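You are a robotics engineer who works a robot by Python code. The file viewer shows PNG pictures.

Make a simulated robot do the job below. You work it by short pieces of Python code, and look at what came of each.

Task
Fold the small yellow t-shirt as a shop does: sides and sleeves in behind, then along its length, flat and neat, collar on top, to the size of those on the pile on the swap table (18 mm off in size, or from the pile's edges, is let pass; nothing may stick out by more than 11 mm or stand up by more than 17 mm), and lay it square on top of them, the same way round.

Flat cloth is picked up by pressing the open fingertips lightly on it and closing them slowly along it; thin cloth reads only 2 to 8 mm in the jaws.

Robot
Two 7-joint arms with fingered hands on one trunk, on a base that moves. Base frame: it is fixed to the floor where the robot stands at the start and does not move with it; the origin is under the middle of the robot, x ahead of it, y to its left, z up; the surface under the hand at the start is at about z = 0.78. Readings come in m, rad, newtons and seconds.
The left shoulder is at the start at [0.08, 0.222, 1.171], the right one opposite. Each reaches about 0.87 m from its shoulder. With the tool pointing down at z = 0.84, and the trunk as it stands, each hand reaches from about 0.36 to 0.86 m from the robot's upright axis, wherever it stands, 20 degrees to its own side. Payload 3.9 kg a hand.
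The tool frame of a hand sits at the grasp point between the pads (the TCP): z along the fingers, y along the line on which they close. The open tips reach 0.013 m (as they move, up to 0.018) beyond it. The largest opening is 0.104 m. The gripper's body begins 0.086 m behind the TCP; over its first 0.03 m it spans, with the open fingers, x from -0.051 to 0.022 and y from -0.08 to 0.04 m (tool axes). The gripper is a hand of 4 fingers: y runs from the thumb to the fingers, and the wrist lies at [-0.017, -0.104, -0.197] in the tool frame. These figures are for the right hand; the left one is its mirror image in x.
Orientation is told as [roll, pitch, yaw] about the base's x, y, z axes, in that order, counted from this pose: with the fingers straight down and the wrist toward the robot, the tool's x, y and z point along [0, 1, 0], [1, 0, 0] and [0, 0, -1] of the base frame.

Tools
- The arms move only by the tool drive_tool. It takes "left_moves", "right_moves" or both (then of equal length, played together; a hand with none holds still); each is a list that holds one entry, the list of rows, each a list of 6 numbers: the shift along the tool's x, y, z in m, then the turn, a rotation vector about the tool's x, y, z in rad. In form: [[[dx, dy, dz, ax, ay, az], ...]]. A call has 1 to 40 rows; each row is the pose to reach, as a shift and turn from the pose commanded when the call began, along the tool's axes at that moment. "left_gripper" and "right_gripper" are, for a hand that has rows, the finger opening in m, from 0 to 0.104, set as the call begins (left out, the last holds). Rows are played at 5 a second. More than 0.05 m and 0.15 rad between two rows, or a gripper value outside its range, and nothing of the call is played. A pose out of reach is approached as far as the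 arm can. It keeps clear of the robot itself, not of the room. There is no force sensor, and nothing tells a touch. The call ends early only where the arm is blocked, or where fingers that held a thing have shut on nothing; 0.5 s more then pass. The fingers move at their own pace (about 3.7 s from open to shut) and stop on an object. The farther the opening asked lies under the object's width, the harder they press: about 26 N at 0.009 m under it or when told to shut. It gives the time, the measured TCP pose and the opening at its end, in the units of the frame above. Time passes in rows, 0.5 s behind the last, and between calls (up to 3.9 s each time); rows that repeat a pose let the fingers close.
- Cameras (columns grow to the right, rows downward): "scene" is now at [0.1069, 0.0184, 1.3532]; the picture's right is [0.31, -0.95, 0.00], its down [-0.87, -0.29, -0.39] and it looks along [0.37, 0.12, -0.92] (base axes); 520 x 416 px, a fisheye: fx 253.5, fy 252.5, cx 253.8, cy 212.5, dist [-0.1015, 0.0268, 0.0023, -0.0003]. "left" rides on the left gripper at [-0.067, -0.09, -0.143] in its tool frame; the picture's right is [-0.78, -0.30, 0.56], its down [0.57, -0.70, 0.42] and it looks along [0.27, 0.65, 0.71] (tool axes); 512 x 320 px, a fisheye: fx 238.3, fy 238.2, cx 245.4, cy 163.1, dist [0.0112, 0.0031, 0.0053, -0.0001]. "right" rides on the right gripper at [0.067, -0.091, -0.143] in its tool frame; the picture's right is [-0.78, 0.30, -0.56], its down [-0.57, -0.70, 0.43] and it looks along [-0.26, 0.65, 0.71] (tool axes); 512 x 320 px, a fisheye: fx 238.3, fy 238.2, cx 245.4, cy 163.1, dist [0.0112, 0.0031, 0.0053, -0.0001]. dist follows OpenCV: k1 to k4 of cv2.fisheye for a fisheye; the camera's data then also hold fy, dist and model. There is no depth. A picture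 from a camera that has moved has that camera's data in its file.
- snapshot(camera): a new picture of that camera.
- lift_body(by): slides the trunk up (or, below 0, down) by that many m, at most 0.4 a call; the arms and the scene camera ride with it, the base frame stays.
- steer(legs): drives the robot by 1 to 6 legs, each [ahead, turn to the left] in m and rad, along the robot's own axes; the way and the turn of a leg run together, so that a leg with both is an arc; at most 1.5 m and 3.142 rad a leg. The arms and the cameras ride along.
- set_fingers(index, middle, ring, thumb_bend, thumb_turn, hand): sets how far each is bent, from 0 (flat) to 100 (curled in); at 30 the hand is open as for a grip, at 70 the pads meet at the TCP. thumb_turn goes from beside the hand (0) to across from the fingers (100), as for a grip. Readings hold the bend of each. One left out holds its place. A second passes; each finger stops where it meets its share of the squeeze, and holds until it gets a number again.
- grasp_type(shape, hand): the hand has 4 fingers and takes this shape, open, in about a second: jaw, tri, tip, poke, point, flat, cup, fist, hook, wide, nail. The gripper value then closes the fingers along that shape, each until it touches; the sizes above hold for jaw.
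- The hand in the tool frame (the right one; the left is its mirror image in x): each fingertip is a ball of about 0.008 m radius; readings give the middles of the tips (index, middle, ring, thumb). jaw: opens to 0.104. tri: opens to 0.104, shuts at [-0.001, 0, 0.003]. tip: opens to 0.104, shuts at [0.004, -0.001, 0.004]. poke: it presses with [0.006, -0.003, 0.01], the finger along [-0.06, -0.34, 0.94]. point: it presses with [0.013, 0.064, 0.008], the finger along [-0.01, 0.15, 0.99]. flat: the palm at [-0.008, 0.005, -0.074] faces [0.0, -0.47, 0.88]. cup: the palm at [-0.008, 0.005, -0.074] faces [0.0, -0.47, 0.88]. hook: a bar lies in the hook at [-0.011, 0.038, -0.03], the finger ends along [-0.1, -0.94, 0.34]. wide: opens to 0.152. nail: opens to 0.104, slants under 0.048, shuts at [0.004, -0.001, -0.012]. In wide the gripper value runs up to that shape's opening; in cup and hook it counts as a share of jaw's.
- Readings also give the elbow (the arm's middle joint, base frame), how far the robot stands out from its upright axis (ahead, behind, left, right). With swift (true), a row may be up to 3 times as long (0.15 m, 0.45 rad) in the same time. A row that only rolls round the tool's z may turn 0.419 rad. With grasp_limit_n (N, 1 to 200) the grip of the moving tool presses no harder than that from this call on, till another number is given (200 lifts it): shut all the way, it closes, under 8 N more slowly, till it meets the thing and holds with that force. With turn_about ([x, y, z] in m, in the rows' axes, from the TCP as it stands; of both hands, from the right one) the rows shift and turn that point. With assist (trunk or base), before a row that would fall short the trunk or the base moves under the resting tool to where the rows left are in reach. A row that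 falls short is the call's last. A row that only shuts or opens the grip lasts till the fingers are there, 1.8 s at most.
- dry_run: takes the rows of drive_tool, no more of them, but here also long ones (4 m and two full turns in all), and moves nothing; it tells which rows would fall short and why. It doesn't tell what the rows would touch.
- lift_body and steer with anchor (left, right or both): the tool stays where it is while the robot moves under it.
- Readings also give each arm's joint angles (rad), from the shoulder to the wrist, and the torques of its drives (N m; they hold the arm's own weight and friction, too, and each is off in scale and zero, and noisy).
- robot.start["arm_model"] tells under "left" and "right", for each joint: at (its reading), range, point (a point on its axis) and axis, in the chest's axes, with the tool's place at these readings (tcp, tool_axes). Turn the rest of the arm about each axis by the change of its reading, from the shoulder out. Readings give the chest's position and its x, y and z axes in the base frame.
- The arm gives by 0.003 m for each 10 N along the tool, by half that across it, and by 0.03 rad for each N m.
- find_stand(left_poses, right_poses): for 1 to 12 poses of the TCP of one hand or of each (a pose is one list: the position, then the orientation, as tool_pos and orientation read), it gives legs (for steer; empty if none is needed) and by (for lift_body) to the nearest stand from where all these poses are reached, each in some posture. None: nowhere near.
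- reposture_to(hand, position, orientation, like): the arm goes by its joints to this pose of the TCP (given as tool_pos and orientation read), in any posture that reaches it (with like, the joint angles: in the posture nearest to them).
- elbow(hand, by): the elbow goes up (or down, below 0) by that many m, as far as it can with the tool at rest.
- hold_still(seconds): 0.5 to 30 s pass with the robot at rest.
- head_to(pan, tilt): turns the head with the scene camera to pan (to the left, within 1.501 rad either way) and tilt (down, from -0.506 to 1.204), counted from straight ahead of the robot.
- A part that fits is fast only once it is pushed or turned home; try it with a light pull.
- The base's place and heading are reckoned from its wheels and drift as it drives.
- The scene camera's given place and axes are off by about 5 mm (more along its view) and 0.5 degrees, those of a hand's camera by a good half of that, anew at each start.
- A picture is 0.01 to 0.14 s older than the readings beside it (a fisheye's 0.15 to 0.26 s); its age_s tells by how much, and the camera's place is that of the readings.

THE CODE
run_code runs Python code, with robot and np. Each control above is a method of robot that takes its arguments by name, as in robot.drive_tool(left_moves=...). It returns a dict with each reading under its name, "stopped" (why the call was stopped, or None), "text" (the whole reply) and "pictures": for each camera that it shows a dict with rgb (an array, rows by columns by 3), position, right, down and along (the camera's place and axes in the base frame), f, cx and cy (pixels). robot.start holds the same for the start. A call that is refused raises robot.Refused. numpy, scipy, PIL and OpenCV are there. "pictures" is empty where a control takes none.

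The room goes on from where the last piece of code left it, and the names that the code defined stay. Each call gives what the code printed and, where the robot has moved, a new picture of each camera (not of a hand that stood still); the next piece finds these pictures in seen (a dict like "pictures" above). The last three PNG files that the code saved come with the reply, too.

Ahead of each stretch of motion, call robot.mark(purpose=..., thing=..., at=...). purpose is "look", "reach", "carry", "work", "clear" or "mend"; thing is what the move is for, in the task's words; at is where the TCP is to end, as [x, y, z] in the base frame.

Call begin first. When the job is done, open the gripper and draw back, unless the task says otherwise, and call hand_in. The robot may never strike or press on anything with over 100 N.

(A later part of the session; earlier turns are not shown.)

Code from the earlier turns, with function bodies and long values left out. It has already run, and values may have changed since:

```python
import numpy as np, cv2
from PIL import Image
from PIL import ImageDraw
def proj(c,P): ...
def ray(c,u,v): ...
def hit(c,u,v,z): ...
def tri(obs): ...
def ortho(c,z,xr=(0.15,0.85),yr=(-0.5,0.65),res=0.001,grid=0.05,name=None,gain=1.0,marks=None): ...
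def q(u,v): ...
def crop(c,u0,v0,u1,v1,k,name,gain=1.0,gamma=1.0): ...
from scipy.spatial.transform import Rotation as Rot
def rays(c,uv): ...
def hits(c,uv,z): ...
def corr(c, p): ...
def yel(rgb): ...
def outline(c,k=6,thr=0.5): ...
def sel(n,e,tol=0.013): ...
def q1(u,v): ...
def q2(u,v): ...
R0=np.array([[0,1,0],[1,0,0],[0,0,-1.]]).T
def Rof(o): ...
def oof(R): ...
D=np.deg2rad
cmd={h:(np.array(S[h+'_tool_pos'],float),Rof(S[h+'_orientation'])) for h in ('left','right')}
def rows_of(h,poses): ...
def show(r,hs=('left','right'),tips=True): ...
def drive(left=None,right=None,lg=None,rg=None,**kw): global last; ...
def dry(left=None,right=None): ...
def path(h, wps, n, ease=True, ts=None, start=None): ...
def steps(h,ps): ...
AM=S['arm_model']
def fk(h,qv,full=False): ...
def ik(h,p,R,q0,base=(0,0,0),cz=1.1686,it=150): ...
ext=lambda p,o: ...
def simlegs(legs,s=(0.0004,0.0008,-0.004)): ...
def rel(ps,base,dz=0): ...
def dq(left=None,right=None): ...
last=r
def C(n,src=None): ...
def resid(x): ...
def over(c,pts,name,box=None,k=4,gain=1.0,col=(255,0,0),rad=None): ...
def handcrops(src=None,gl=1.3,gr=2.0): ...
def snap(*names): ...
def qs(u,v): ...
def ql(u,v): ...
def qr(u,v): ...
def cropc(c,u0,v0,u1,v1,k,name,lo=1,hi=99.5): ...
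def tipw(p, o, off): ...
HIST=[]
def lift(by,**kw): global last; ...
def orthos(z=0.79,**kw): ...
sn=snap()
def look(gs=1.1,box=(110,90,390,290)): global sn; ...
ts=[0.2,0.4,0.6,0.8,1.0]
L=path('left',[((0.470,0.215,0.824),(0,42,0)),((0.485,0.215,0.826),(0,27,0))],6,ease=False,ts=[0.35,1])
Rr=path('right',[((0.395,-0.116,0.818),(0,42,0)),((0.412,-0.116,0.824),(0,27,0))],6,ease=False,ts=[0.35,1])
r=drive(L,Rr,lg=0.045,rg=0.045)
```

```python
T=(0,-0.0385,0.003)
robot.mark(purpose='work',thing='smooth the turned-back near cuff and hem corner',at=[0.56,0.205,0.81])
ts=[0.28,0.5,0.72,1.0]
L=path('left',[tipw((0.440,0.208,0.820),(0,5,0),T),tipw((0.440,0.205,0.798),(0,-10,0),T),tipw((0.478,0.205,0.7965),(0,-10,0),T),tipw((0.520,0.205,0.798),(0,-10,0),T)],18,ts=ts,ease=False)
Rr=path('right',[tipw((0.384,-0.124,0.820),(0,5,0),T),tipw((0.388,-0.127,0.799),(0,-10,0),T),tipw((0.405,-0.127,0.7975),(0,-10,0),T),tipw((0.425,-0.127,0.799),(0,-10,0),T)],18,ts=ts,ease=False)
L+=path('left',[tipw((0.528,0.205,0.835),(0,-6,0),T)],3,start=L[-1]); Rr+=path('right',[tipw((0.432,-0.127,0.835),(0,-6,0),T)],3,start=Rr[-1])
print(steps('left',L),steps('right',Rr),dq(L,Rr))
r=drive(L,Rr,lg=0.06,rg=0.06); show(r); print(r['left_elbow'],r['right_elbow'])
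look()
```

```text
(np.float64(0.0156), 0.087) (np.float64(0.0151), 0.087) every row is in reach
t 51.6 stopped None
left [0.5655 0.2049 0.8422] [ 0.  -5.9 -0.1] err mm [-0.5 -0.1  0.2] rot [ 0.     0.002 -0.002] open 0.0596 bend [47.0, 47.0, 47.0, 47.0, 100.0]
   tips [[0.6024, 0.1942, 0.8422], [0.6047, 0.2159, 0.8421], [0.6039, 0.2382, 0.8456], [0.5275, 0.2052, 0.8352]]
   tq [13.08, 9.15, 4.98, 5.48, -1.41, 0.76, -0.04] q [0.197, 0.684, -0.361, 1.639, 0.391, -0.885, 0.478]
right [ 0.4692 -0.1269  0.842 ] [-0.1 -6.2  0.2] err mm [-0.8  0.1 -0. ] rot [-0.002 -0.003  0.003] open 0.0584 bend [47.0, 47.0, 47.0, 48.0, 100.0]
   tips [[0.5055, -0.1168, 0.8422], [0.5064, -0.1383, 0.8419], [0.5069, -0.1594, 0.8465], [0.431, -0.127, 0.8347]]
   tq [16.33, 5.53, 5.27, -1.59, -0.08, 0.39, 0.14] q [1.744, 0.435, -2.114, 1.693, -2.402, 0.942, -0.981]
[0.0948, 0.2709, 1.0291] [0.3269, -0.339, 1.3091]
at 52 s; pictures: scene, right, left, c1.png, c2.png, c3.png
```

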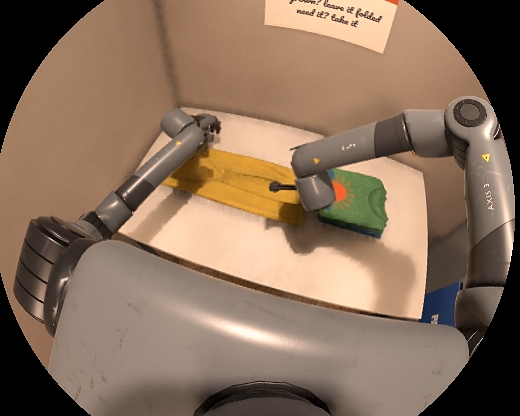

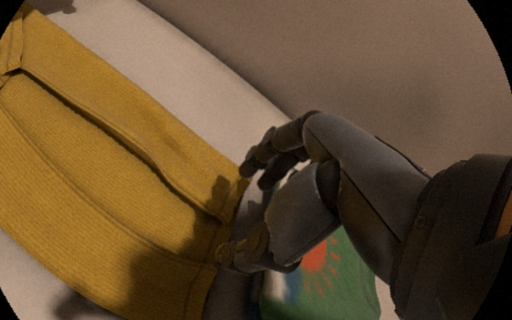

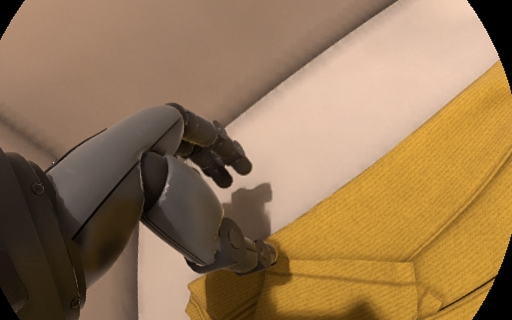

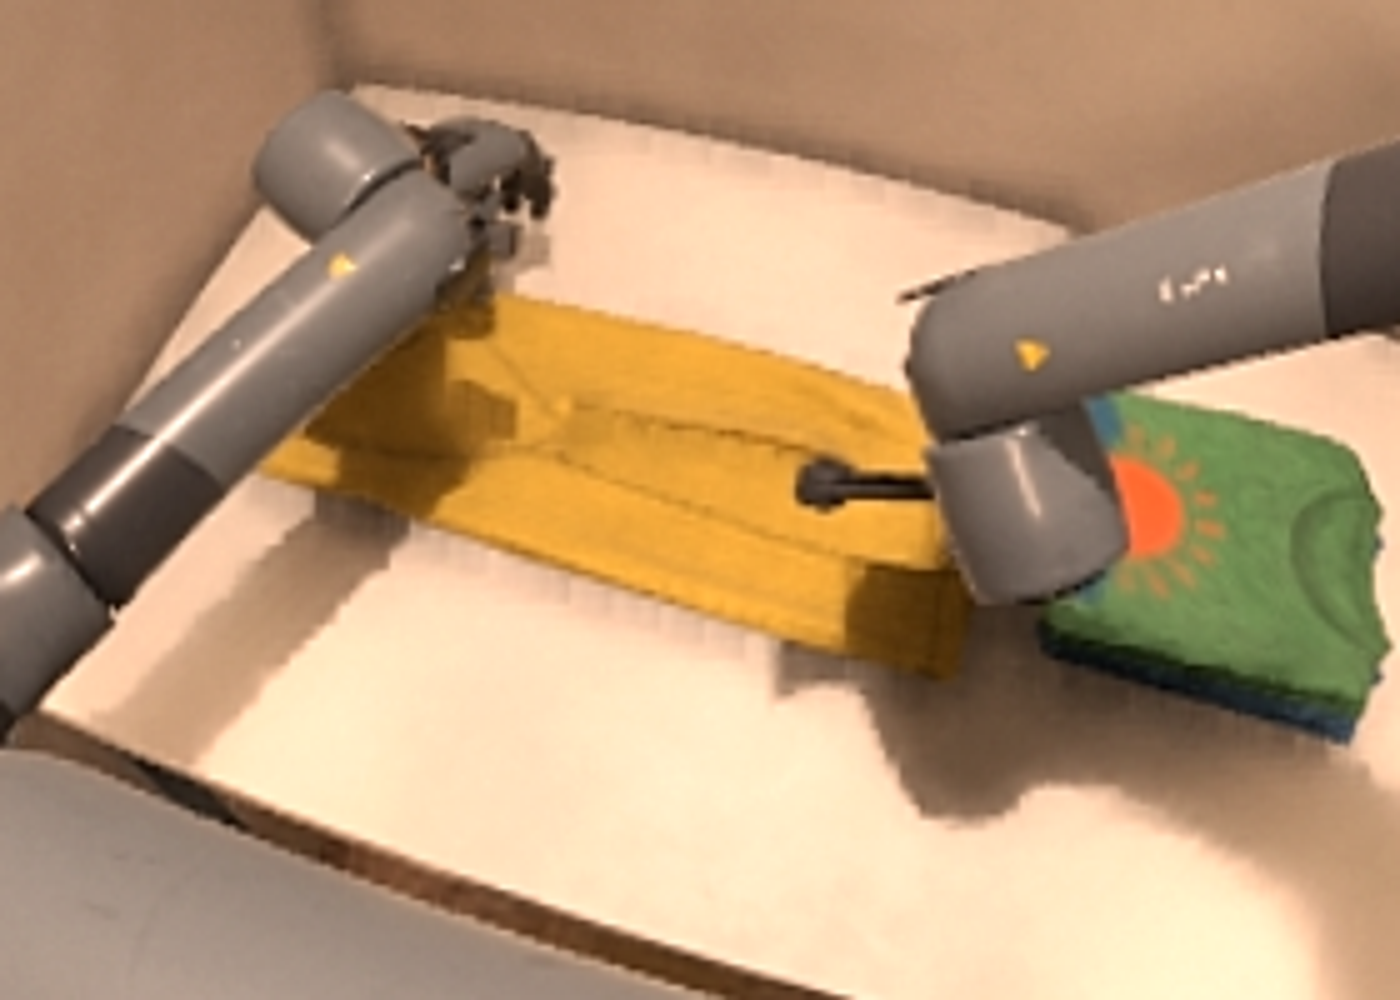

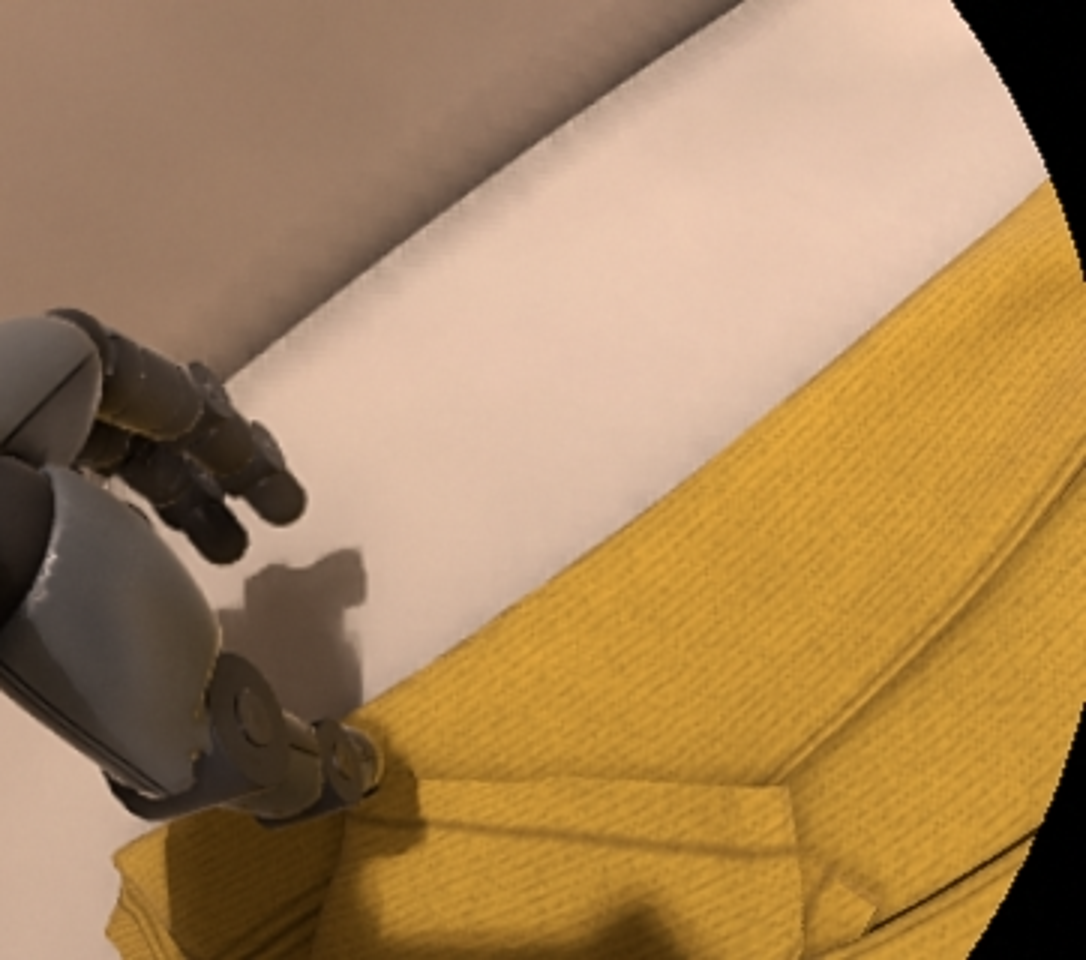

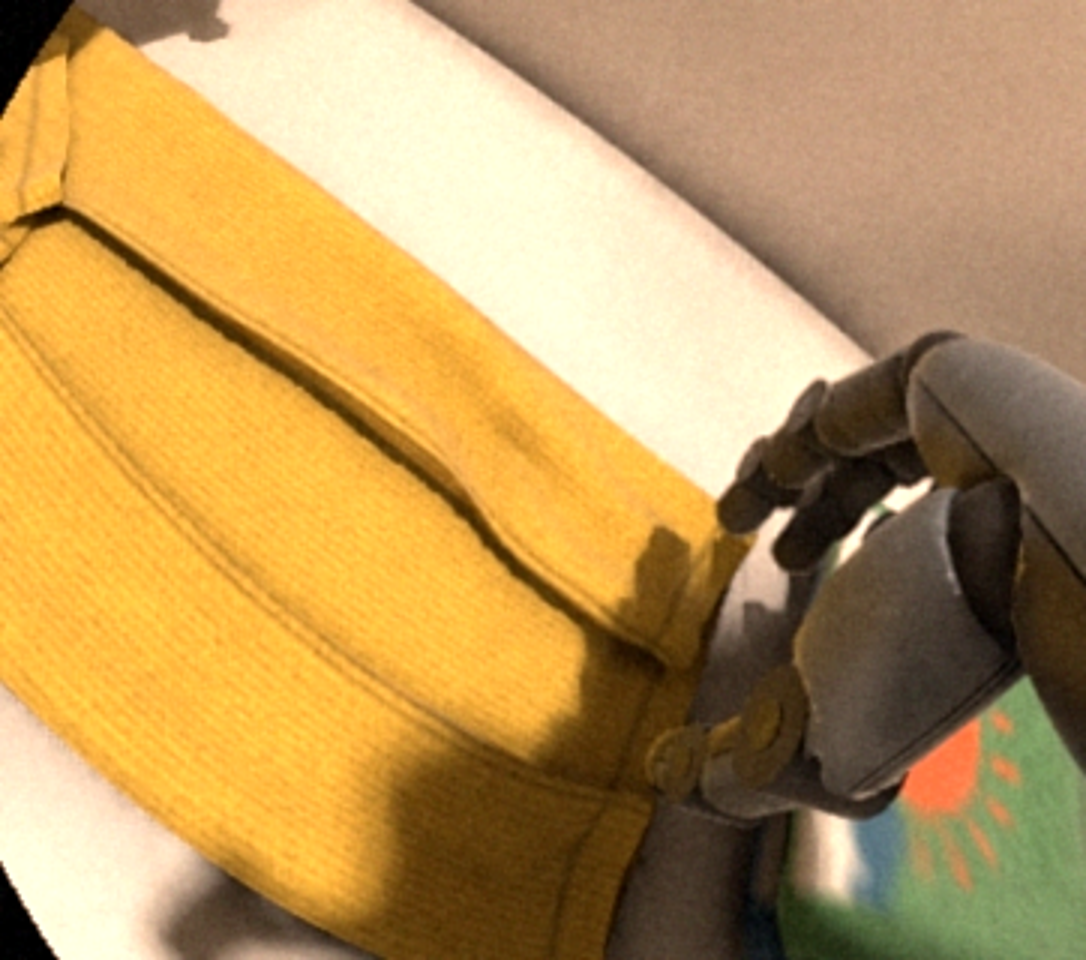

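```python
def Rw(yaw,al=0,roll=0):
    # fingers down, turned by yaw about z, then tipped by al about the base x axis (deg)
    return Rot.from_euler('x',D(al)).as_matrix()@Rot.from_euler('y',D(roll)).as_matrix()@Rot.from_euler('z',D(yaw)).as_matrix()@R0
B0=np.array(last['robot x, y, heading']); CZ=last['chest position'][2]
def rel2(ps,base,dz=0):
    # poses as they would be seen from another stand, put into the present one
    out=[]
    Rb=Rot.from_euler('z',base[2]).as_matrix(); Rc=Rot.from_euler('z',B0[2]).as_matrix()
    for p,R in ps:
        pl=Rb.T@(np.asarray(p)-[base[0],base[1],dz]); out.append((Rc@pl+[B0[0],B0[1],0],Rc@Rb.T@R))
    return out
def hemseq(x,yaw,al):
    return [(np.array([x,y,z]),Rw(yaw,a)) for y,z,a in ((-0.116,0.86,0),(-0.116,0.795,0),(-0.15,0.9,0),(-0.23,1.0,0),(-0.13,1.01,al*0.3),(-0.02,0.93,al*0.7),(0.07,0.83,al),(0.07,0.80,0))]
for nm,xl,xr in (('A left far',0.535,0.392),('B left near',0.392,0.535)):
  for yl,yr in ((-90,90),(-70,70)):
    for base,dz in (((-0.055,-0.123,0.015),-0.08),((-0.01,-0.123,0.015),-0.08),((-0.01,-0.123,0.015),0)):
        print(nm,yl,yr,base,dz,'::',dq(rel2(hemseq(xl,yl,-33),base,dz),rel2(hemseq(xr,yr,-40),base,dz))[:420])
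```

```text
A left far -90 90 (-0.055, -0.123, 0.015) -0.08 :: right hand would fall short: row 4, 5, 6, 7, 8 (row 4: joint 3, 5 at its end (1 is at the shoulder); short by 0.037 m and 0.0 rad; another posture of the arm reaches the last pose; with assist the robot looks for a place from which the rows are in reach)
A left far -90 90 (-0.01, -0.123, 0.015) -0.08 :: right hand would fall short: row 4, 5, 6, 7, 8 (row 4: joint 3, 5 at its end (1 is at the shoulder); short by 0.047 m and 0.0 rad; another posture of the arm reaches the last pose; with assist the robot looks for a place from which the rows are in reach)
A left far -90 90 (-0.01, -0.123, 0.015) 0 :: right hand would fall short: row 4, 6, 7, 8 (row 4: joint 3, 5 at its end (1 is at the shoulder); short by 0.014 m and 0.0 rad; another posture of the arm reaches the last pose; with assist the robot looks for a place from which the rows are in reach)
A left far -70 70 (-0.055, -0.123, 0.015) -0.08 :: right hand would fall short: row 4, 5, 6, 7, 8 (row 4: joint 3, 5 at its end (1 is at the shoulder); short by 0.049 m and 0.0 rad; another posture of the arm reaches the last pose; with assist the robot looks for a place from which the rows are in reach)
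A left far -70 70 (-0.01, -0.123, 0.015) -0.08 :: right hand would fall short: row 4, 5, 6, 7, 8 (row 4: joint 3, 5 at its end (1 is at the shoulder); short by 0.055 m and 0.0 rad; another posture of the arm reaches the last pose; with assist the robot looks for a place from which the rows are in reach)
A left far -70 70 (-0.01, -0.123, 0.015) 0 :: right hand would fall short: row 4, 6, 7, 8 (row 4: joint 3, 5 at its end (1 is at the shoulder); short by 0.017 m and 0.0 rad; another posture of the arm reaches the last pose; with assist the robot looks for a place from which the rows are in reach)
B left near -90 90 (-0.055, -0.123, 0.015) -0.08 :: right hand would fall short: row 6, 7, 8 (row 6: the arm would meet the robot's body; short by 0.101 m and 0.227 rad; another posture of the arm reaches the last pose; with assist the robot looks for a place from which the rows are in reach)
B left near -90 90 (-0.01, -0.123, 0.015) -0.08 :: right hand would fall short: row 6, 7, 8 (row 6: the arm would meet the robot's body; short by 0.093 m and 0.209 rad; another posture of the arm reaches the last pose; with assist the robot looks for a place from which the rows are in reach)
B left near -90 90 (-0.01, -0.123, 0.015) 0 :: right hand would fall short: row 6, 7, 8 (row 6: the arm would meet the robot's body; short by 0.102 m and 0.227 rad; another posture of the arm reaches the last pose; with assist the robot looks for a place from which the rows are in reach)
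B left near -70 70 (-0.055, -0.123, 0.015) -0.08 :: right hand would fall short: row 4, 5, 6, 7, 8 (row 4: joint 3, 5 at its end (1 is at the shoulder); short by 0.005 m and 0.0 rad; another posture of the arm reaches the last pose; with assist the robot looks for a place from which the rows are in reach)
B left near -70 70 (-0.01, -0.123, 0.015) -0.08 :: right hand would fall short: row 4, 5, 6, 7, 8 (row 4: joint 3, 5 at its end (1 is at the shoulder); short by 0.023 m and 0.0 rad; another posture of the arm reaches the last pose; with assist the robot looks for a place from which the rows are in reach)
B left near -70 70 (-0.01, -0.123, 0.015) 0 :: right hand would fall short: row 6, 7, 8 (row 6: the arm would meet the robot's body; short by 0.122 m and 0.262 rad; another posture of the arm reaches the last pose; with assist the robot looks for a place from which the rows are in reach)
at 52 s; pictures: scene
```

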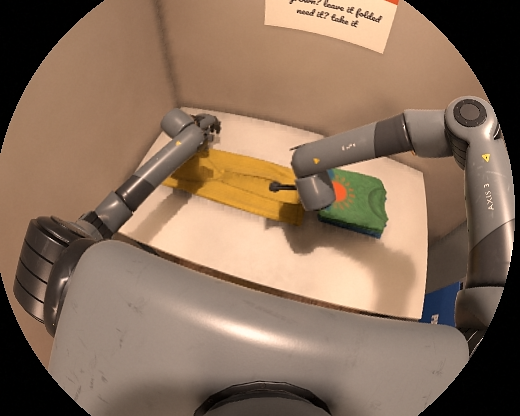

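```python
def segd(a,b,c,d):
    t=np.linspace(0,1,9)[:,None]; P=a+(b-a)*t; Q=c+(d-c)*t
    return np.linalg.norm(P[:,None]-Q[None],axis=2).min()
def caps(h,qv):
    P,Rt,pts,axs=fk(h,qv,True); s=1 if h=='right' else -1
    T=lambda v:P+Rt@np.array([s*v[0],v[1],v[2]])
    return {'up':(pts[1],pts[3],0.055),'fore':(pts[3],pts[5],0.042),'wr':(pts[5],T((-0.017,-0.05,-0.125)),0.05),
            'hand':(T((-0.013,-0.04,-0.11)),T((-0.013,0.01,-0.04)),0.042),'cam':(T((0.067,-0.091,-0.143)),T((0.03,-0.07,-0.14)),0.02)}
def chestd(cp):
    m=9
    for k in ('fore','wr','hand','cam'):
        a,b,rr=cp[k]; P=a+(b-a)*np.linspace(0,1,9)[:,None]
        d=np.linalg.norm(np.maximum(np.abs(P-[0.01,0,-0.06])-[0.14,0.17,0.15],0),axis=1).min()-rr; m=min(m,d)
    return m
def armd(cl,cr):
    return min((segd(a[0],a[1],b[0],b[1])-a[2]-b[2],k+'/'+j) for k,a in cl.items() for j,b in cr.items())
QN=np.array([0.3,0.75,-0.3,1.6,0.5,-1.1,0.45])
def ikn(h,p,R,q0,base,cz):
    # like ik, with a pull toward the middle of the ranges
    qv=np.array(q0,float); rg=np.array(AM[h]['range'])
    for k in range(4):
        mid=rg.mean(1); half=(rg[:,1]-rg[:,0])/2; u=(qv-mid)/half
        qv=qv-0.25*u**5*half*0.5
        qv,e=ik(h,p,R,qv,base,cz,it=40)
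    return qv,e
def check(Ls,Rs,bases,cz,ql=None,qr=None,verbose=True):
    ql=QN if ql is None else ql; qr=QN if qr is None else qr; out=[]
    for i,((pl,Rl),(pr,Rq)) in enumerate(zip(Ls,Rs)):
        b=bases[i] if isinstance(bases,list) else bases
        ql,el=ikn('left',pl,Rl,ql,b,cz); qr,er=ikn('right',pr,Rq,qr,b,cz)
        cl,cr=caps('left',ql),caps('right',qr); ad=armd(cl,cr)
        out.append((el,er,ad[0],chestd(cl),chestd(cr)))
        if verbose: print(np.round(pl[1:],2),'L',np.round(ql,1),round(el,3),'R',np.round(qr,1),round(er,3),'gap',round(ad[0],3),ad[1],'chest',round(chestd(cl),2),round(chestd(cr),2))
    return np.array(out)
def carryseq(x,yaw,al):
    return [(np.array([x+dx,y,z]),Rw(yaw,a)) for dx,y,z,a in ((0,0.06,0.80,0),(0,0.03,0.92,0),(0.02,-0.05,1.05,al*0.2),(0.033,-0.15,1.07,al*0.4),(0.033,-0.27,0.98,al*0.7),(0.033,-0.365,0.86,al),(0.033,-0.39,0.84,0))]
np.set_printoptions(linewidth=200,suppress=True)
for nm,xl,xr in (('A left far',0.535,0.392),('B left near',0.392,0.535)):
    print(nm)
    check(hemseq(xl,-90,-33)+carryseq(xl,-90,40),hemseq(xr,90,-40)+carryseq(xr,90,35),(-0.01,-0.125,0),1.17)
```

```text
A left far
[-0.12  0.86] L [ 0.8  0.6 -0.7  1.7  1.4 -1.3 -0.6] 0.0 R [ 0.5  0.7 -0.8  2.2  1.1 -1.3 -0.3] 0.0 gap 0.059 hand/hand chest 0.18 0.14
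[-0.12  0.8 ] L [ 0.7  0.6 -0.8  1.6  1.3 -1.2 -0.7] 0.0 R [ 0.4  0.7 -0.9  2.1  1.  -1.2 -0.4] 0.0 gap 0.059 hand/hand chest 0.17 0.13
[-0.15  0.9 ] L [ 0.9  0.6 -0.8  1.7  1.4 -1.3 -0.5] 0.0 R [ 0.5  0.8 -0.7  2.3  1.3 -1.3 -0.3] 0.0 gap 0.059 hand/hand chest 0.18 0.16
[-0.23  1.  ] L [ 1.1  0.4 -0.8  1.6  1.4 -1.4 -0.4] 0.0 R [ 0.5  1.1 -0.3  2.4  1.7 -1.4 -0.4] 0.0 gap 0.059 hand/hand chest 0.19 0.17
[-0.13  1.01] L [ 0.9  0.7 -0.6  1.8  1.6 -1.3 -0.5] 0.0 R [ 1.   0.9 -0.8  2.3  1.5 -1.5 -0. ] 0.0 gap 0.059 hand/hand chest 0.21 0.17
[-0.02  0.93] L [ 0.5  0.8 -0.4  1.7  1.8 -1.3 -1. ] 0.0 R [ 1.3  0.4 -1.2  1.9  1.4 -1.5  0.1] 0.0 gap 0.059 hand/hand chest 0.21 0.16
[0.07 0.83] L [ 0.4  0.7 -0.2  1.4  2.  -1.5 -1.4] 0.0 R [ 1.4 -0.1 -1.5  1.3  1.4 -1.4  0. ] 0.0 gap 0.059 hand/hand chest 0.2 0.15
[0.07 0.8 ] L [ 0.5  0.9 -0.5  1.6  1.5 -1.3 -1.1] 0.0 R [ 1.1  0.4 -1.4  1.8  1.  -0.8  0.1] 0.0 gap 0.059 hand/hand chest 0.22 0.17
[0.06 0.8 ] L [ 0.5  0.8 -0.6  1.6  1.5 -1.3 -1. ] 0.0 R [ 1.   0.4 -1.4  1.8  1.  -0.8  0. ] 0.0 gap 0.059 hand/hand chest 0.22 0.16
[0.03 0.92] L [ 0.7  0.9 -0.5  1.8  1.6 -1.4 -0.8] 0.0 R [ 1.2  0.6 -1.2  2.   1.2 -1.   0.1] 0.0 gap 0.059 hand/hand chest 0.23 0.17
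[-0.05  1.05] L [ 1.1  0.8 -0.7  1.7  1.7 -1.6 -0.5] 0.0 R [ 1.2  0.9 -0.9  2.2  1.6 -1.1 -0.1] 0.0 gap 0.059 hand/hand chest 0.23 0.18
[-0.15  1.07] L [ 1.4  0.6 -0.9  1.5  1.6 -1.6 -0.4] 0.0 R [ 0.9  1.2 -0.6  2.3  2.  -1.1 -0.4] 0.0 gap 0.059 hand/hand chest 0.21 0.2
[-0.27  0.98] L [ 1.6  0.1 -1.1  0.9  1.5 -1.5 -0.4] 0.0 R [ 0.3  1.3 -0.2  2.2  2.2 -1.1 -1. ] 0.0 gap 0.059 hand/hand chest 0.17 0.23
[-0.36  0.86] L [ 1.6 -0.4 -1.4  0.3  1.6 -1.3 -0.6] 0.069 R [ 0.   1.  -0.1  1.8  2.3 -1.4 -1.5] 0.0 gap 0.063 hand/hand chest 0.1 0.25
[-0.39  0.84] L [ 1.4 -0.3 -1.   0.4  1.6 -1.  -0.9] 0.004 R [ 0.1  1.3 -0.3  2.1  1.8 -1.2 -1.1] 0.0 gap 0.056 hand/hand chest 0.12 0.25
B left near
[-0.12  0.86] L [ 0.5  0.8 -0.8  2.3  1.2 -1.3 -0.4] 0.0 R [ 0.8  0.6 -0.8  1.7  1.3 -1.3 -0.6] 0.0 gap 0.059 hand/hand chest 0.14 0.18
[-0.12  0.8 ] L [ 0.4  0.7 -0.9  2.2  1.1 -1.2 -0.5] 0.0 R [ 0.7  0.5 -0.8  1.6  1.3 -1.2 -0.7] 0.0 gap 0.059 hand/hand chest 0.14 0.16
[-0.15  0.9 ] L [ 0.6  0.7 -0.8  2.3  1.2 -1.3 -0.2] 0.0 R [ 0.8  0.7 -0.7  1.8  1.4 -1.3 -0.6] 0.0 gap 0.059 hand/hand chest 0.15 0.2
[-0.23  1.  ] L [ 0.9  0.5 -0.8  2.2  1.3 -1.4  0. ] 0.0 R [ 0.9  0.9 -0.5  1.8  1.7 -1.5 -0.6] 0.0 gap 0.059 hand/hand chest 0.17 0.23
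[-0.13  1.01] L [ 0.6  0.8 -0.5  2.4  1.5 -1.3 -0.2] 0.0 R [ 1.2  0.7 -0.8  1.7  1.6 -1.5 -0.4] 0.0 gap 0.059 hand/hand chest 0.16 0.22
[-0.02  0.93] L [ 0.1  1.  -0.2  2.3  1.8 -1.2 -0.8] 0.0 R [ 1.4  0.3 -1.2  1.3  1.4 -1.5 -0.3] 0.0 gap 0.059 hand/hand chest 0.18 0.19
[0.07 0.83] L [-0.1  0.8 -0.   1.9  2.  -1.4 -1.4] 0.0 R [ 1.6 -0.4 -1.5  0.3  1.6 -1.3 -0.6] 0.024 gap 0.066 hand/hand chest 0.21 0.1
[0.07 0.8 ] L [ 0.1  1.1 -0.4  2.2  1.5 -1.2 -0.9] 0.0 R [ 1.3  0.2 -1.4  1.2  1.6 -0.8 -0.5] 0.0 gap 0.059 hand/hand chest 0.2 0.17
[0.06 0.8 ] L [ 0.1  1.1 -0.4  2.2  1.5 -1.2 -0.9] 0.0 R [ 1.2  0.2 -1.3  1.2  1.6 -0.8 -0.5] 0.0 gap 0.059 hand/hand chest 0.19 0.17
[0.03 0.92] L [ 0.2  1.1 -0.3  2.4  1.6 -1.3 -0.6] 0.0 R [ 1.3  0.4 -1.2  1.5  1.6 -1.  -0.4] 0.0 gap 0.059 hand/hand chest 0.18 0.2
[-0.05  1.05] L [ 0.9  1.  -0.5  2.3  1.7 -1.5 -0.2] 0.0 R [ 1.3  0.7 -0.9  1.6  1.8 -1.1 -0.5] 0.0 gap 0.059 hand/hand chest 0.19 0.22
[-0.15  1.07] L [ 1.3  0.8 -0.8  2.1  1.7 -1.6 -0. ] 0.0 R [ 1.2  0.9 -0.7  1.7  2.  -1.2 -0.7] 0.0 gap 0.059 hand/hand chest 0.2 0.23
[-0.27  0.98] L [ 1.5  0.3 -1.2  1.7  1.5 -1.5  0.1] 0.0 R [ 0.8  1.  -0.5  1.6  2.1 -1.3 -1.1] 0.0 gap 0.059 hand/hand chest 0.19 0.24
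[-0.36  0.86] L [ 1.6 -0.3 -1.4  0.8  1.5 -1.4 -0.2] 0.0 R [ 0.6  0.8 -0.3  1.1  2.2 -1.5 -1.5] 0.0 gap 0.052 wr/fore chest 0.11 0.22
[-0.39  0.84] L [ 1.3  0.2 -1.4  1.5  1.2 -0.8 -0. ] 0.0 R [ 0.7  1.  -0.6  1.5  1.7 -1.4 -1.2] 0.0 gap 0.059 hand/hand chest 0.17 0.24
at 52 s; pictures: none, as the robot has not moved
```

```python
robot.mark(purpose='reach',thing='hem corners of the yellow t-shirt',at=[0.535,-0.116,0.80])
L=path('left',[((0.52,0.19,0.92),(0,-3,-12)),((0.40,0.15,0.99),(0,0,-50))],10)
Rr=path('right',[((0.47,-0.15,0.92),(0,0,5)),((0.48,-0.19,1.0),(0,0,20))],10)
print(steps('left',L),steps('right',Rr),dq(L,Rr))
r=drive(L,Rr,lg=0.032,rg=0.032); show(r,tips=False)
sn=snap(); HIST.append(sn); SN_strip=sn
if not r['stopped']:
    qd,e=ikn('right',np.array([0.485,-0.15,1.0]),Rw(90),[0.8,0.7,-0.7,1.8,1.4,-1.3,-0.6],B0,CZ); print(np.round(qd,2),e)
    r=robot.reposture_to(hand='right',position=[0.485,-0.15,1.0],orientation=[0,0,float(D(90))],like=[float(v) for v in qd]); last=r
    cmd['right']=(np.array(r['right_tool_pos']),Rof(r['right_orientation'])); show(r); print(r['text'][-300:])
ortho(C('scene',SN_strip),0.786,name='o_s.png',xr=(0.30,0.66),yr=(-0.45,0.40),res=0.0006,grid=0.02);
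```

```text
(np.float64(0.0305), 0.131) (np.float64(0.0231), 0.059) every row is in reach
t 54.2 stopped None
left [0.3995 0.1504 0.9901] [  0.    0.1 -50.2] err mm [-0.5  0.4  0.1] rot [ 0.002  0.001 -0.003] open 0.032 bend [58.0, 58.0, 58.0, 58.0, 100.0]
right [ 0.4802 -0.1897  0.9998] [-0.2  0.1 20.1] err mm [ 0.2  0.3 -0.2] rot [-0.004  0.001  0.002] open 0.0322 bend [58.0, 58.0, 58.0, 57.0, 100.0]
[ 0.82  0.74 -0.69  1.83  1.48 -1.33 -0.56] 0.00014286277255756962
t 58.7 stopped None
left [0.3998 0.1503 0.99  ] [  0.    0.1 -50.1] err mm [-0.2  0.3 -0. ] rot [ 0.002  0.001 -0.001] open 0.032 bend [58.0, 58.0, 58.0, 58.0, 100.0]
   tips [[0.4084, 0.1262, 0.9858], [0.4219, 0.1396, 0.9859], [0.4404, 0.1524, 0.9904], [0.3829, 0.1698, 0.987]]
   tq [9.36, 10.86, 6.28, 3.22, -0.82, 0.76, -0.03] q [-0.087, 1.127, 0.037, 2.297, 1.367, -1.197, -0.272]
right [ 0.4854 -0.15    0.9998] [ 0.2 -0.1 90. ] err mm [0. 0. 0.] rot [0. 0. 0.] open 0.0322 bend [58.0, 58.0, 58.0, 57.0, 100.0]
   tips [[0.4772, -0.1264, 0.9962], [0.4968, -0.1262, 0.9958], [0.5172, -0.1257, 0.9999], [0.4851, -0.1751, 0.9967]]
   tq [16.37, 3.72, 7.96, 3.45, -0.18, 0.43, 0.2] q [0.819, 0.723, -0.688, 1.824, 1.473, -1.337, -0.562]
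 1.1228]
trunk travel left (down, up): [-0.701, 0.239]
robot x, y, heading: [-0.0554, -0.1229, 0.015]
stands out: [0.6, 0.24, 0.56, 0.44]
chest position: [-0.0542, -0.1251, 1.2479]
chest axes: [[0.9999, 0.0132, -0.0002], [-0.0132, 0.9999, -0.0001], [0.0002, 0.0001, 1.0]]
head pan, tilt: [0.298, 1.1]
at 59 s; pictures: scene, right, left, o_s.png
```

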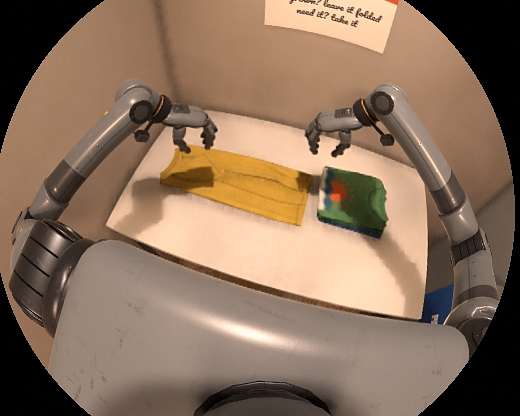

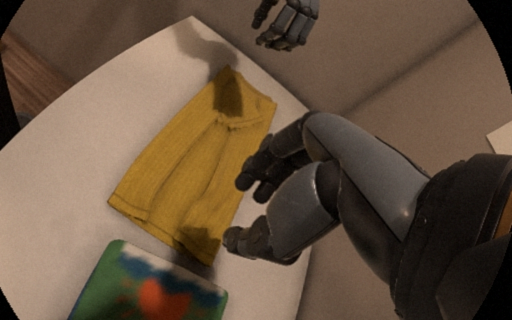

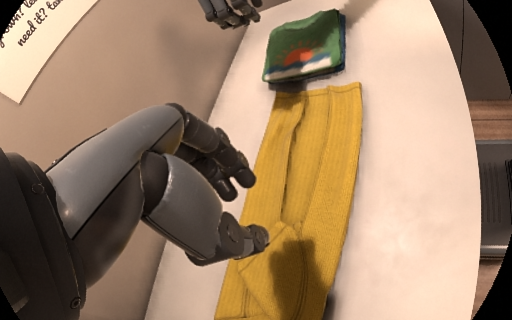

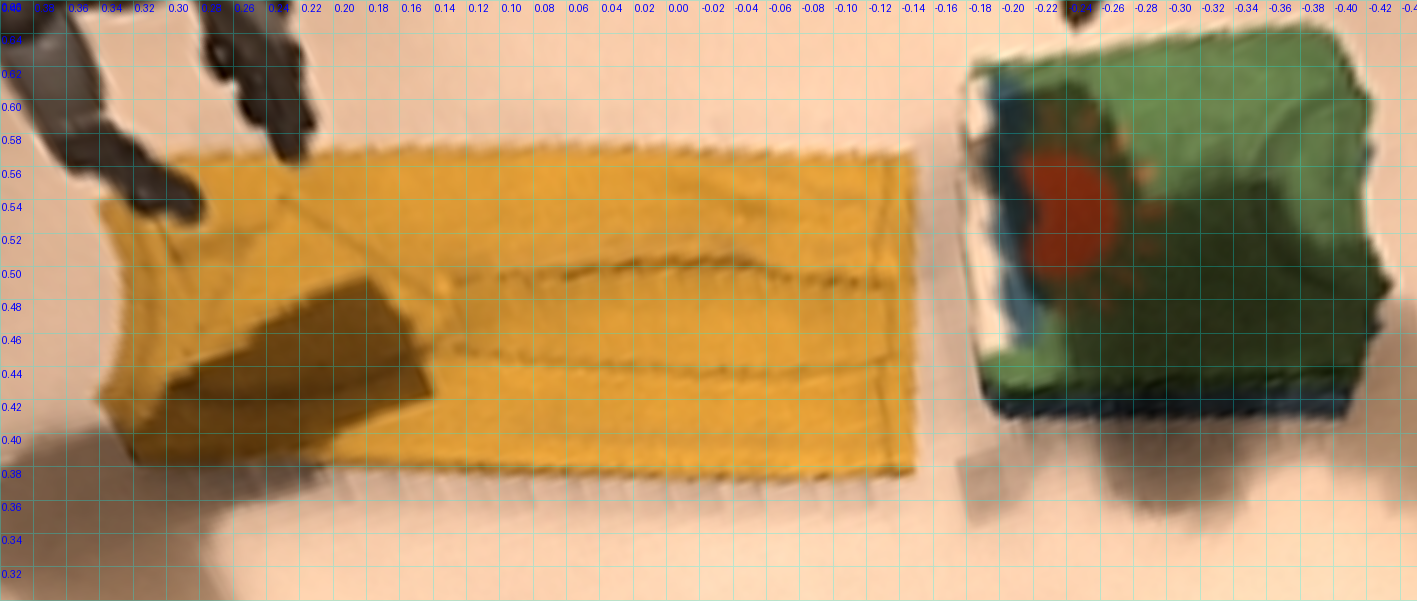

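```python
for base,dz in (((-0.055,-0.123,0.015),-0.08),((-0.005,-0.123,0.015),-0.08),((-0.005,-0.123,0.015),-0.13),((-0.025,-0.123,0.015),-0.13)):
    for al_r in (-28,-38):
        Ls=[(np.array([0.392,-0.05,0.9]),Rw(-80))]+hemseq(0.395,-90,-33)+carryseq(0.395,-90,40); Rs=[(np.array([0.535,-0.13,0.9]),Rw(90))]+hemseq(0.535,90,al_r)+carryseq(0.535,90,35)
        print(base,dz,al_r,'::',dq(rel2(Ls,base,dz),rel2(Rs,base,dz))[:600])
```

```text
(-0.055, -0.123, 0.015) -0.08 -28 :: left hand would fall short: row 15, 16 (row 15: the arm would meet the robot's body; short by 0.043 m and 0.052 rad; the last pose is in reach with the trunk moved by 0.05 m; with assist the robot looks for a place from which the rows are in reach) | right hand would fall short: row 8, 9 (row 8: the arm is stretched; short by 0.041 m and 0.052 rad; another posture of the arm reaches the last pose; with assist the robot looks for a place from which the rows are in reach)
(-0.055, -0.123, 0.015) -0.08 -38 :: left hand would fall short: row 15, 16 (row 15: the arm would meet the robot's body; short by 0.043 m and 0.052 rad; the last pose is in reach with the trunk moved by 0.05 m; with assist the robot looks for a place from which the rows are in reach) | right hand would fall short: row 8, 9 (row 8: the arm would meet the robot's body; short by 0.07 m and 0.105 rad; another posture of the arm reaches the last pose; with assist the robot looks for a place from which the rows are in reach)
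(-0.005, -0.123, 0.015) -0.08 -28 :: left hand would fall short: row 15 (row 15: the arm would meet the robot's body; short by 0.021 m and 0.035 rad; the last pose is in reach with the trunk moved by 0.05 m; with assist the robot looks for a place from which the rows are in reach)
(-0.005, -0.123, 0.015) -0.08 -38 :: left hand would fall short: row 15 (row 15: the arm would meet the robot's body; short by 0.021 m and 0.035 rad; the last pose is in reach with the trunk moved by 0.05 m; with assist the robot looks for a place from which the rows are in reach) | right hand would fall short: row 8, 9 (row 8: the arm would meet the robot's body; short by 0.027 m and 0.035 rad; another posture of the arm reaches the last pose; with assist the robot looks for a place from which the rows are in reach)
(-0.005, -0.123, 0.015) -0.13 -28 :: left hand would fall short: row 15 (row 15: the arm would meet the robot's body; short by 0.019 m and 0.017 rad; the last pose is in reach with the trunk moved by 0.1 m; with assist the robot looks for a place from which the rows are in reach)
(-0.005, -0.123, 0.015) -0.13 -38 :: left hand would fall short: row 15 (row 15: the arm would meet the robot's body; short by 0.019 m and 0.017 rad; the last pose is in reach with the trunk moved by 0.1 m; with assist the robot looks for a place from which the rows are in reach) | right hand would fall short: row 8 (row 8: the arm would meet the robot's body; short by 0.018 m and 0.035 rad; another posture of the arm reaches the last pose; with assist the robot looks for a place from which the rows are in reach)
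(-0.025, -0.123, 0.015) -0.13 -28 :: left hand would fall short: row 15 (row 15: the arm would meet the robot's body; short by 0.026 m and 0.035 rad; the last pose is in reach with the trunk moved by 0.1 m; with assist the robot looks for a place from which the rows are in reach)
(-0.025, -0.123, 0.015) -0.13 -38 :: left hand would fall short: row 15 (row 15: the arm would meet the robot's body; short by 0.026 m and 0.035 rad; the last pose is in reach with the trunk moved by 0.1 m; with assist the robot looks for a place from which the rows are in reach) | right hand would fall short: row 8, 9 (row 8: the arm is stretched; short by 0.034 m and 0.052 rad; another posture of the arm reaches the last pose; with assist the robot looks for a place from which the rows are in reach)
at 59 s; pictures: scene
```

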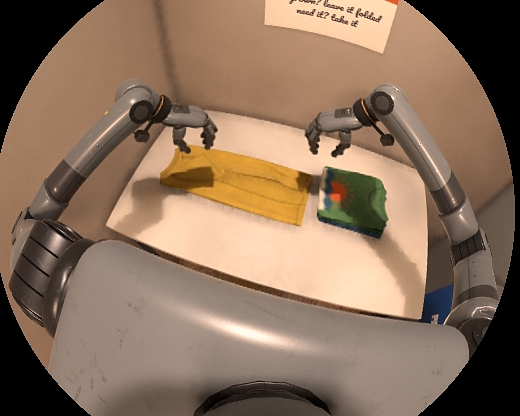

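```python
def sync():
    global B0,CZ
    for h in cmd: cmd[h]=(np.array(last[h+'_tool_pos']),Rof(last[h+'_orientation']))
    B0=np.array(last['robot x, y, heading']); CZ=last['chest position'][2]
r=robot.steer(legs=[[0.052,-0.01]]); last=r; print(r['stopped'],r['robot x, y, heading'])
r=robot.lift_body(by=-0.08); last=r; sync(); show(r,tips=False); print(B0,CZ,r['left_elbow'],r['right_elbow'])
sn=snap(); HIST.append(sn)
orthos(0.786,xr=(0.30,0.66),yr=(-0.45,0.40),res=0.0006,grid=0.02)
```

```text
None [-0.0034, -0.1255, 0.004]
t 61.7 stopped None
left [0.4548 0.1458 0.911 ] [  0.    0.1 -50.6] err mm [0. 0. 0.] rot [0. 0. 0.] open 0.032 bend [58.0, 58.0, 58.0, 58.0, 100.0]
right [ 0.537  -0.1548  0.9201] [ 0.1 -0.1 89.5] err mm [0. 0. 0.] rot [0. 0. 0.] open 0.0322 bend [58.0, 58.0, 58.0, 57.0, 100.0]
[-0.0037 -0.1255  0.004 ] 1.1679 [0.0782, 0.361, 1.0439] [0.298, -0.492, 1.0431]
at 62 s; pictures: scene, right, left, o_s.png, o_l.png, o_r.png
```

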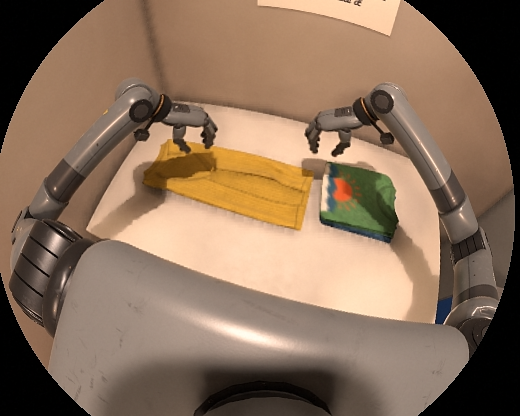

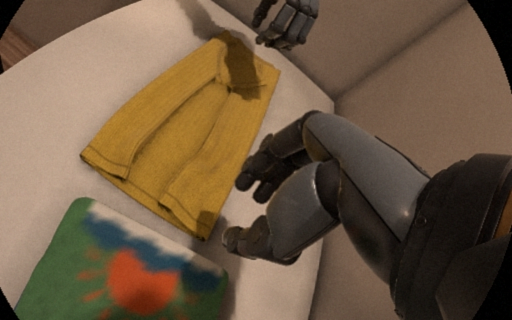

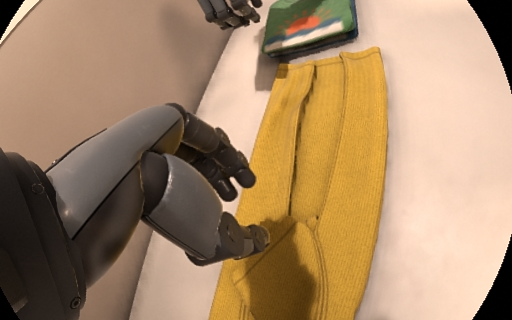

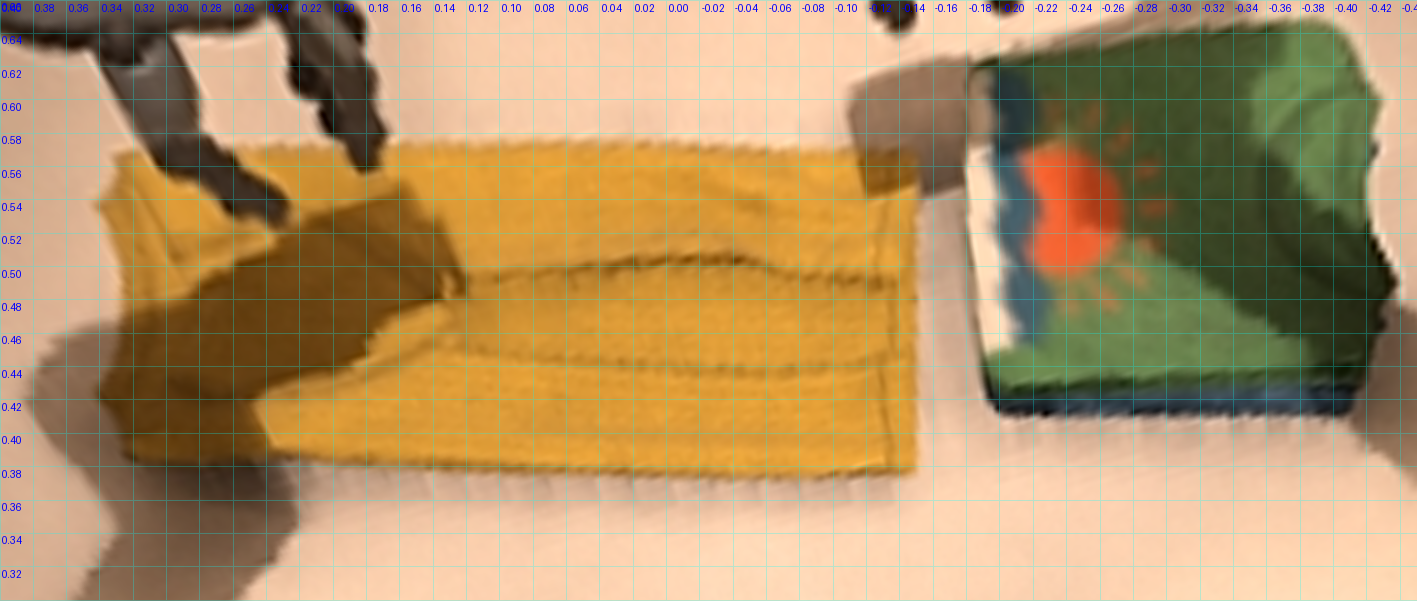

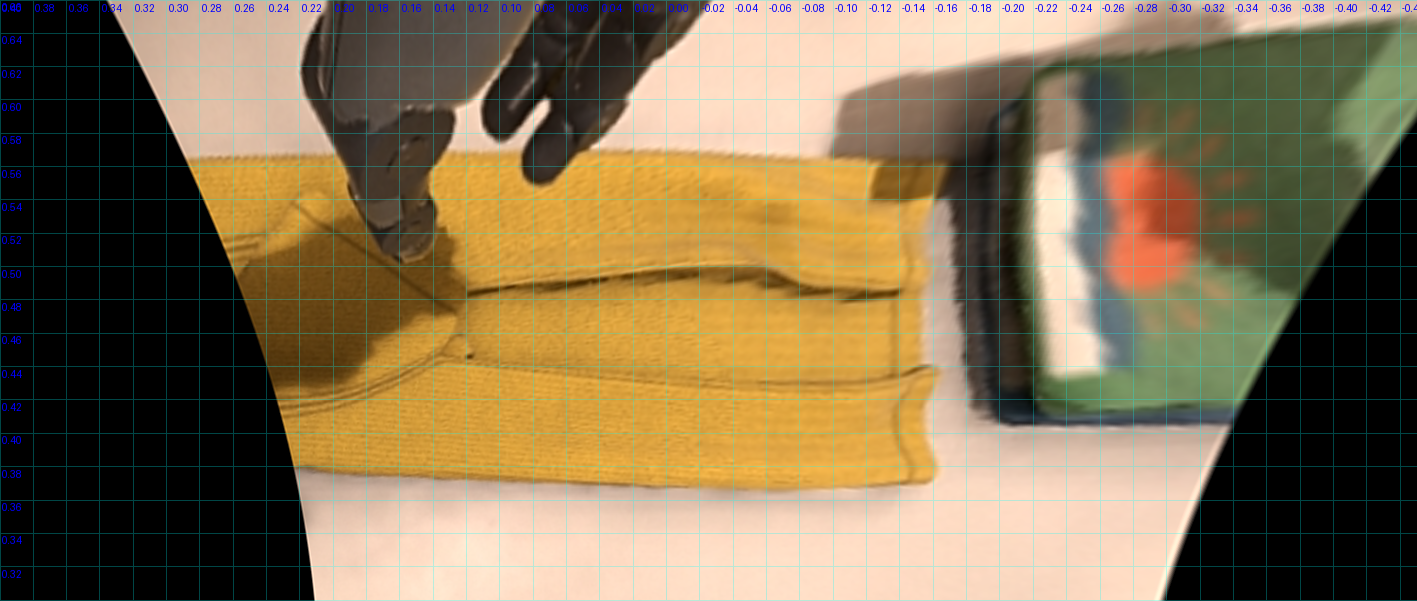

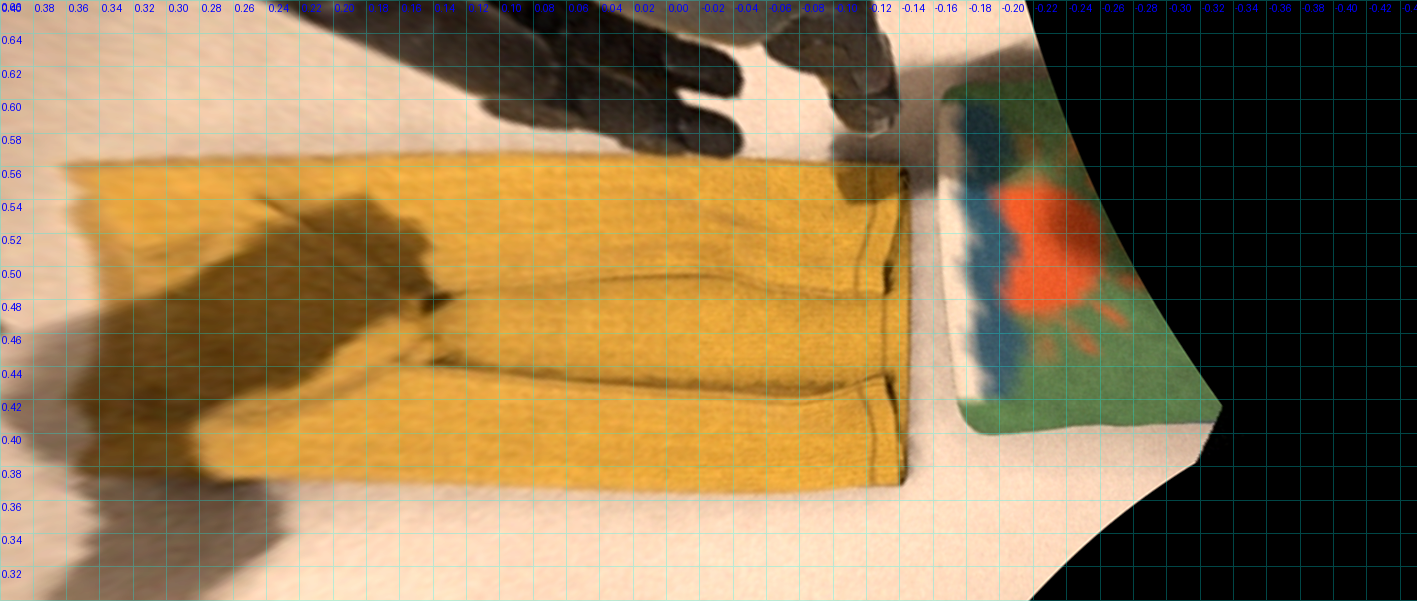

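```python
c=C('scene',sn); p,R=cmd['right']
ys=np.arange(-0.16,0.10,0.0003); zs=np.arange(-0.2,0.04,0.0003)
Y,Z=np.meshgrid(ys,zs); Pp=p+Y[...,None]*R[:,1]+Z[...,None]*R[:,2]
uv=proj(c,Pp).astype(np.float32); im=cv2.remap(c['rgb'],uv[...,0],uv[...,1],cv2.INTER_CUBIC)
I=Image.fromarray(im); Dr=ImageDraw.Draw(I)
for y in np.arange(-0.16,0.10,0.02): Dr.line([((y+0.16)/0.0003,0),((y+0.16)/0.0003,800)],fill=(0,200,255)); Dr.text(((y+0.16)/0.0003+2,2),f'{y:.2f}',fill=(0,0,255))
for z in np.arange(-0.2,0.04,0.02): Dr.line([(0,(z+0.2)/0.0003),(900,(z+0.2)/0.0003)],fill=(0,200,255)); Dr.text((2,(z+0.2)/0.0003+2),f'{z:.2f}',fill=(0,0,255))
I.save('c1.png')
```

```text
at 62 s; pictures: c1.png
```

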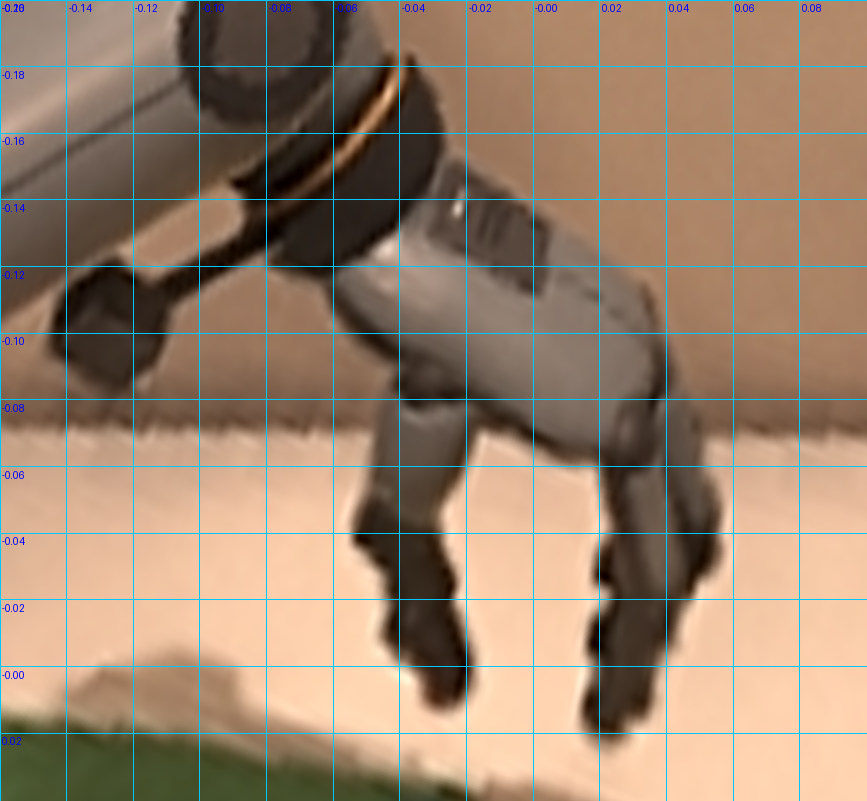

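```python
robot.mark(purpose='reach',thing='hem corners of the yellow t-shirt',at=[0.533,-0.117,0.793])
L=path('left',[((0.402,-0.03,0.87),(0,0,-80)),((0.395,-0.117,0.815),(0,0,-90))],11)+[ext((0.395,-0.117,z),(0,0,-90)) for z in (0.804,0.797,0.793)]
Rr=path('right',[((0.534,-0.122,0.87),(0,0,90)),((0.533,-0.117,0.815),(0,0,90))],11)+[ext((0.533,-0.117,z),(0,0,90)) for z in (0.805,0.798,0.794)]
print(steps('left',L),steps('right',Rr),dq(L,Rr))
r=drive(L,Rr); show(r); print(r['left_elbow'],r['right_elbow'])
sn=snap(); HIST.append(sn); handcrops(sn,1.2,1.8)
```

```text
(np.float64(0.0352), 0.09) (np.float64(0.0134), 0.002) every row is in reach
t 65.0 stopped None
left [ 0.3941 -0.1178  0.7942] [  0.2  -0.1 -90.2] err mm [-0.9 -0.8  1.2] rot [-0.002 -0.003 -0.003] open 0.032 bend [58.0, 58.0, 58.0, 58.0, 100.0]
   tips [[0.3847, -0.1405, 0.7897], [0.4041, -0.1402, 0.7902], [0.4265, -0.1423, 0.7947], [0.3938, -0.092, 0.791]]
   tq [9.84, 3.94, 4.21, 4.49, -0.6, 0.3, -0.05] q [0.38, 0.71, -0.843, 2.161, 1.051, -1.182, -0.473]
right [ 0.5331 -0.1163  0.7982] [ 0.  -0.2 89.8] err mm [0.1 0.7 4.2] rot [ 0.003 -0.    -0.003] open 0.0328 bend [58.0, 59.0, 58.0, 57.0, 100.0]
   tips [[0.5246, -0.0928, 0.7939], [0.544, -0.0935, 0.7952], [0.565, -0.0921, 0.7984], [0.5327, -0.1414, 0.795]]
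   tq [11.82, 3.31, 4.1, 3.25, -0.34, 0.12, 0.01] q [0.735, 0.567, -0.857, 1.639, 1.314, -1.148, -0.674]
[0.1939, 0.262, 0.962] [0.288, -0.456, 1.0001]
at 65 s; pictures: scene, right, left, hands.png
```

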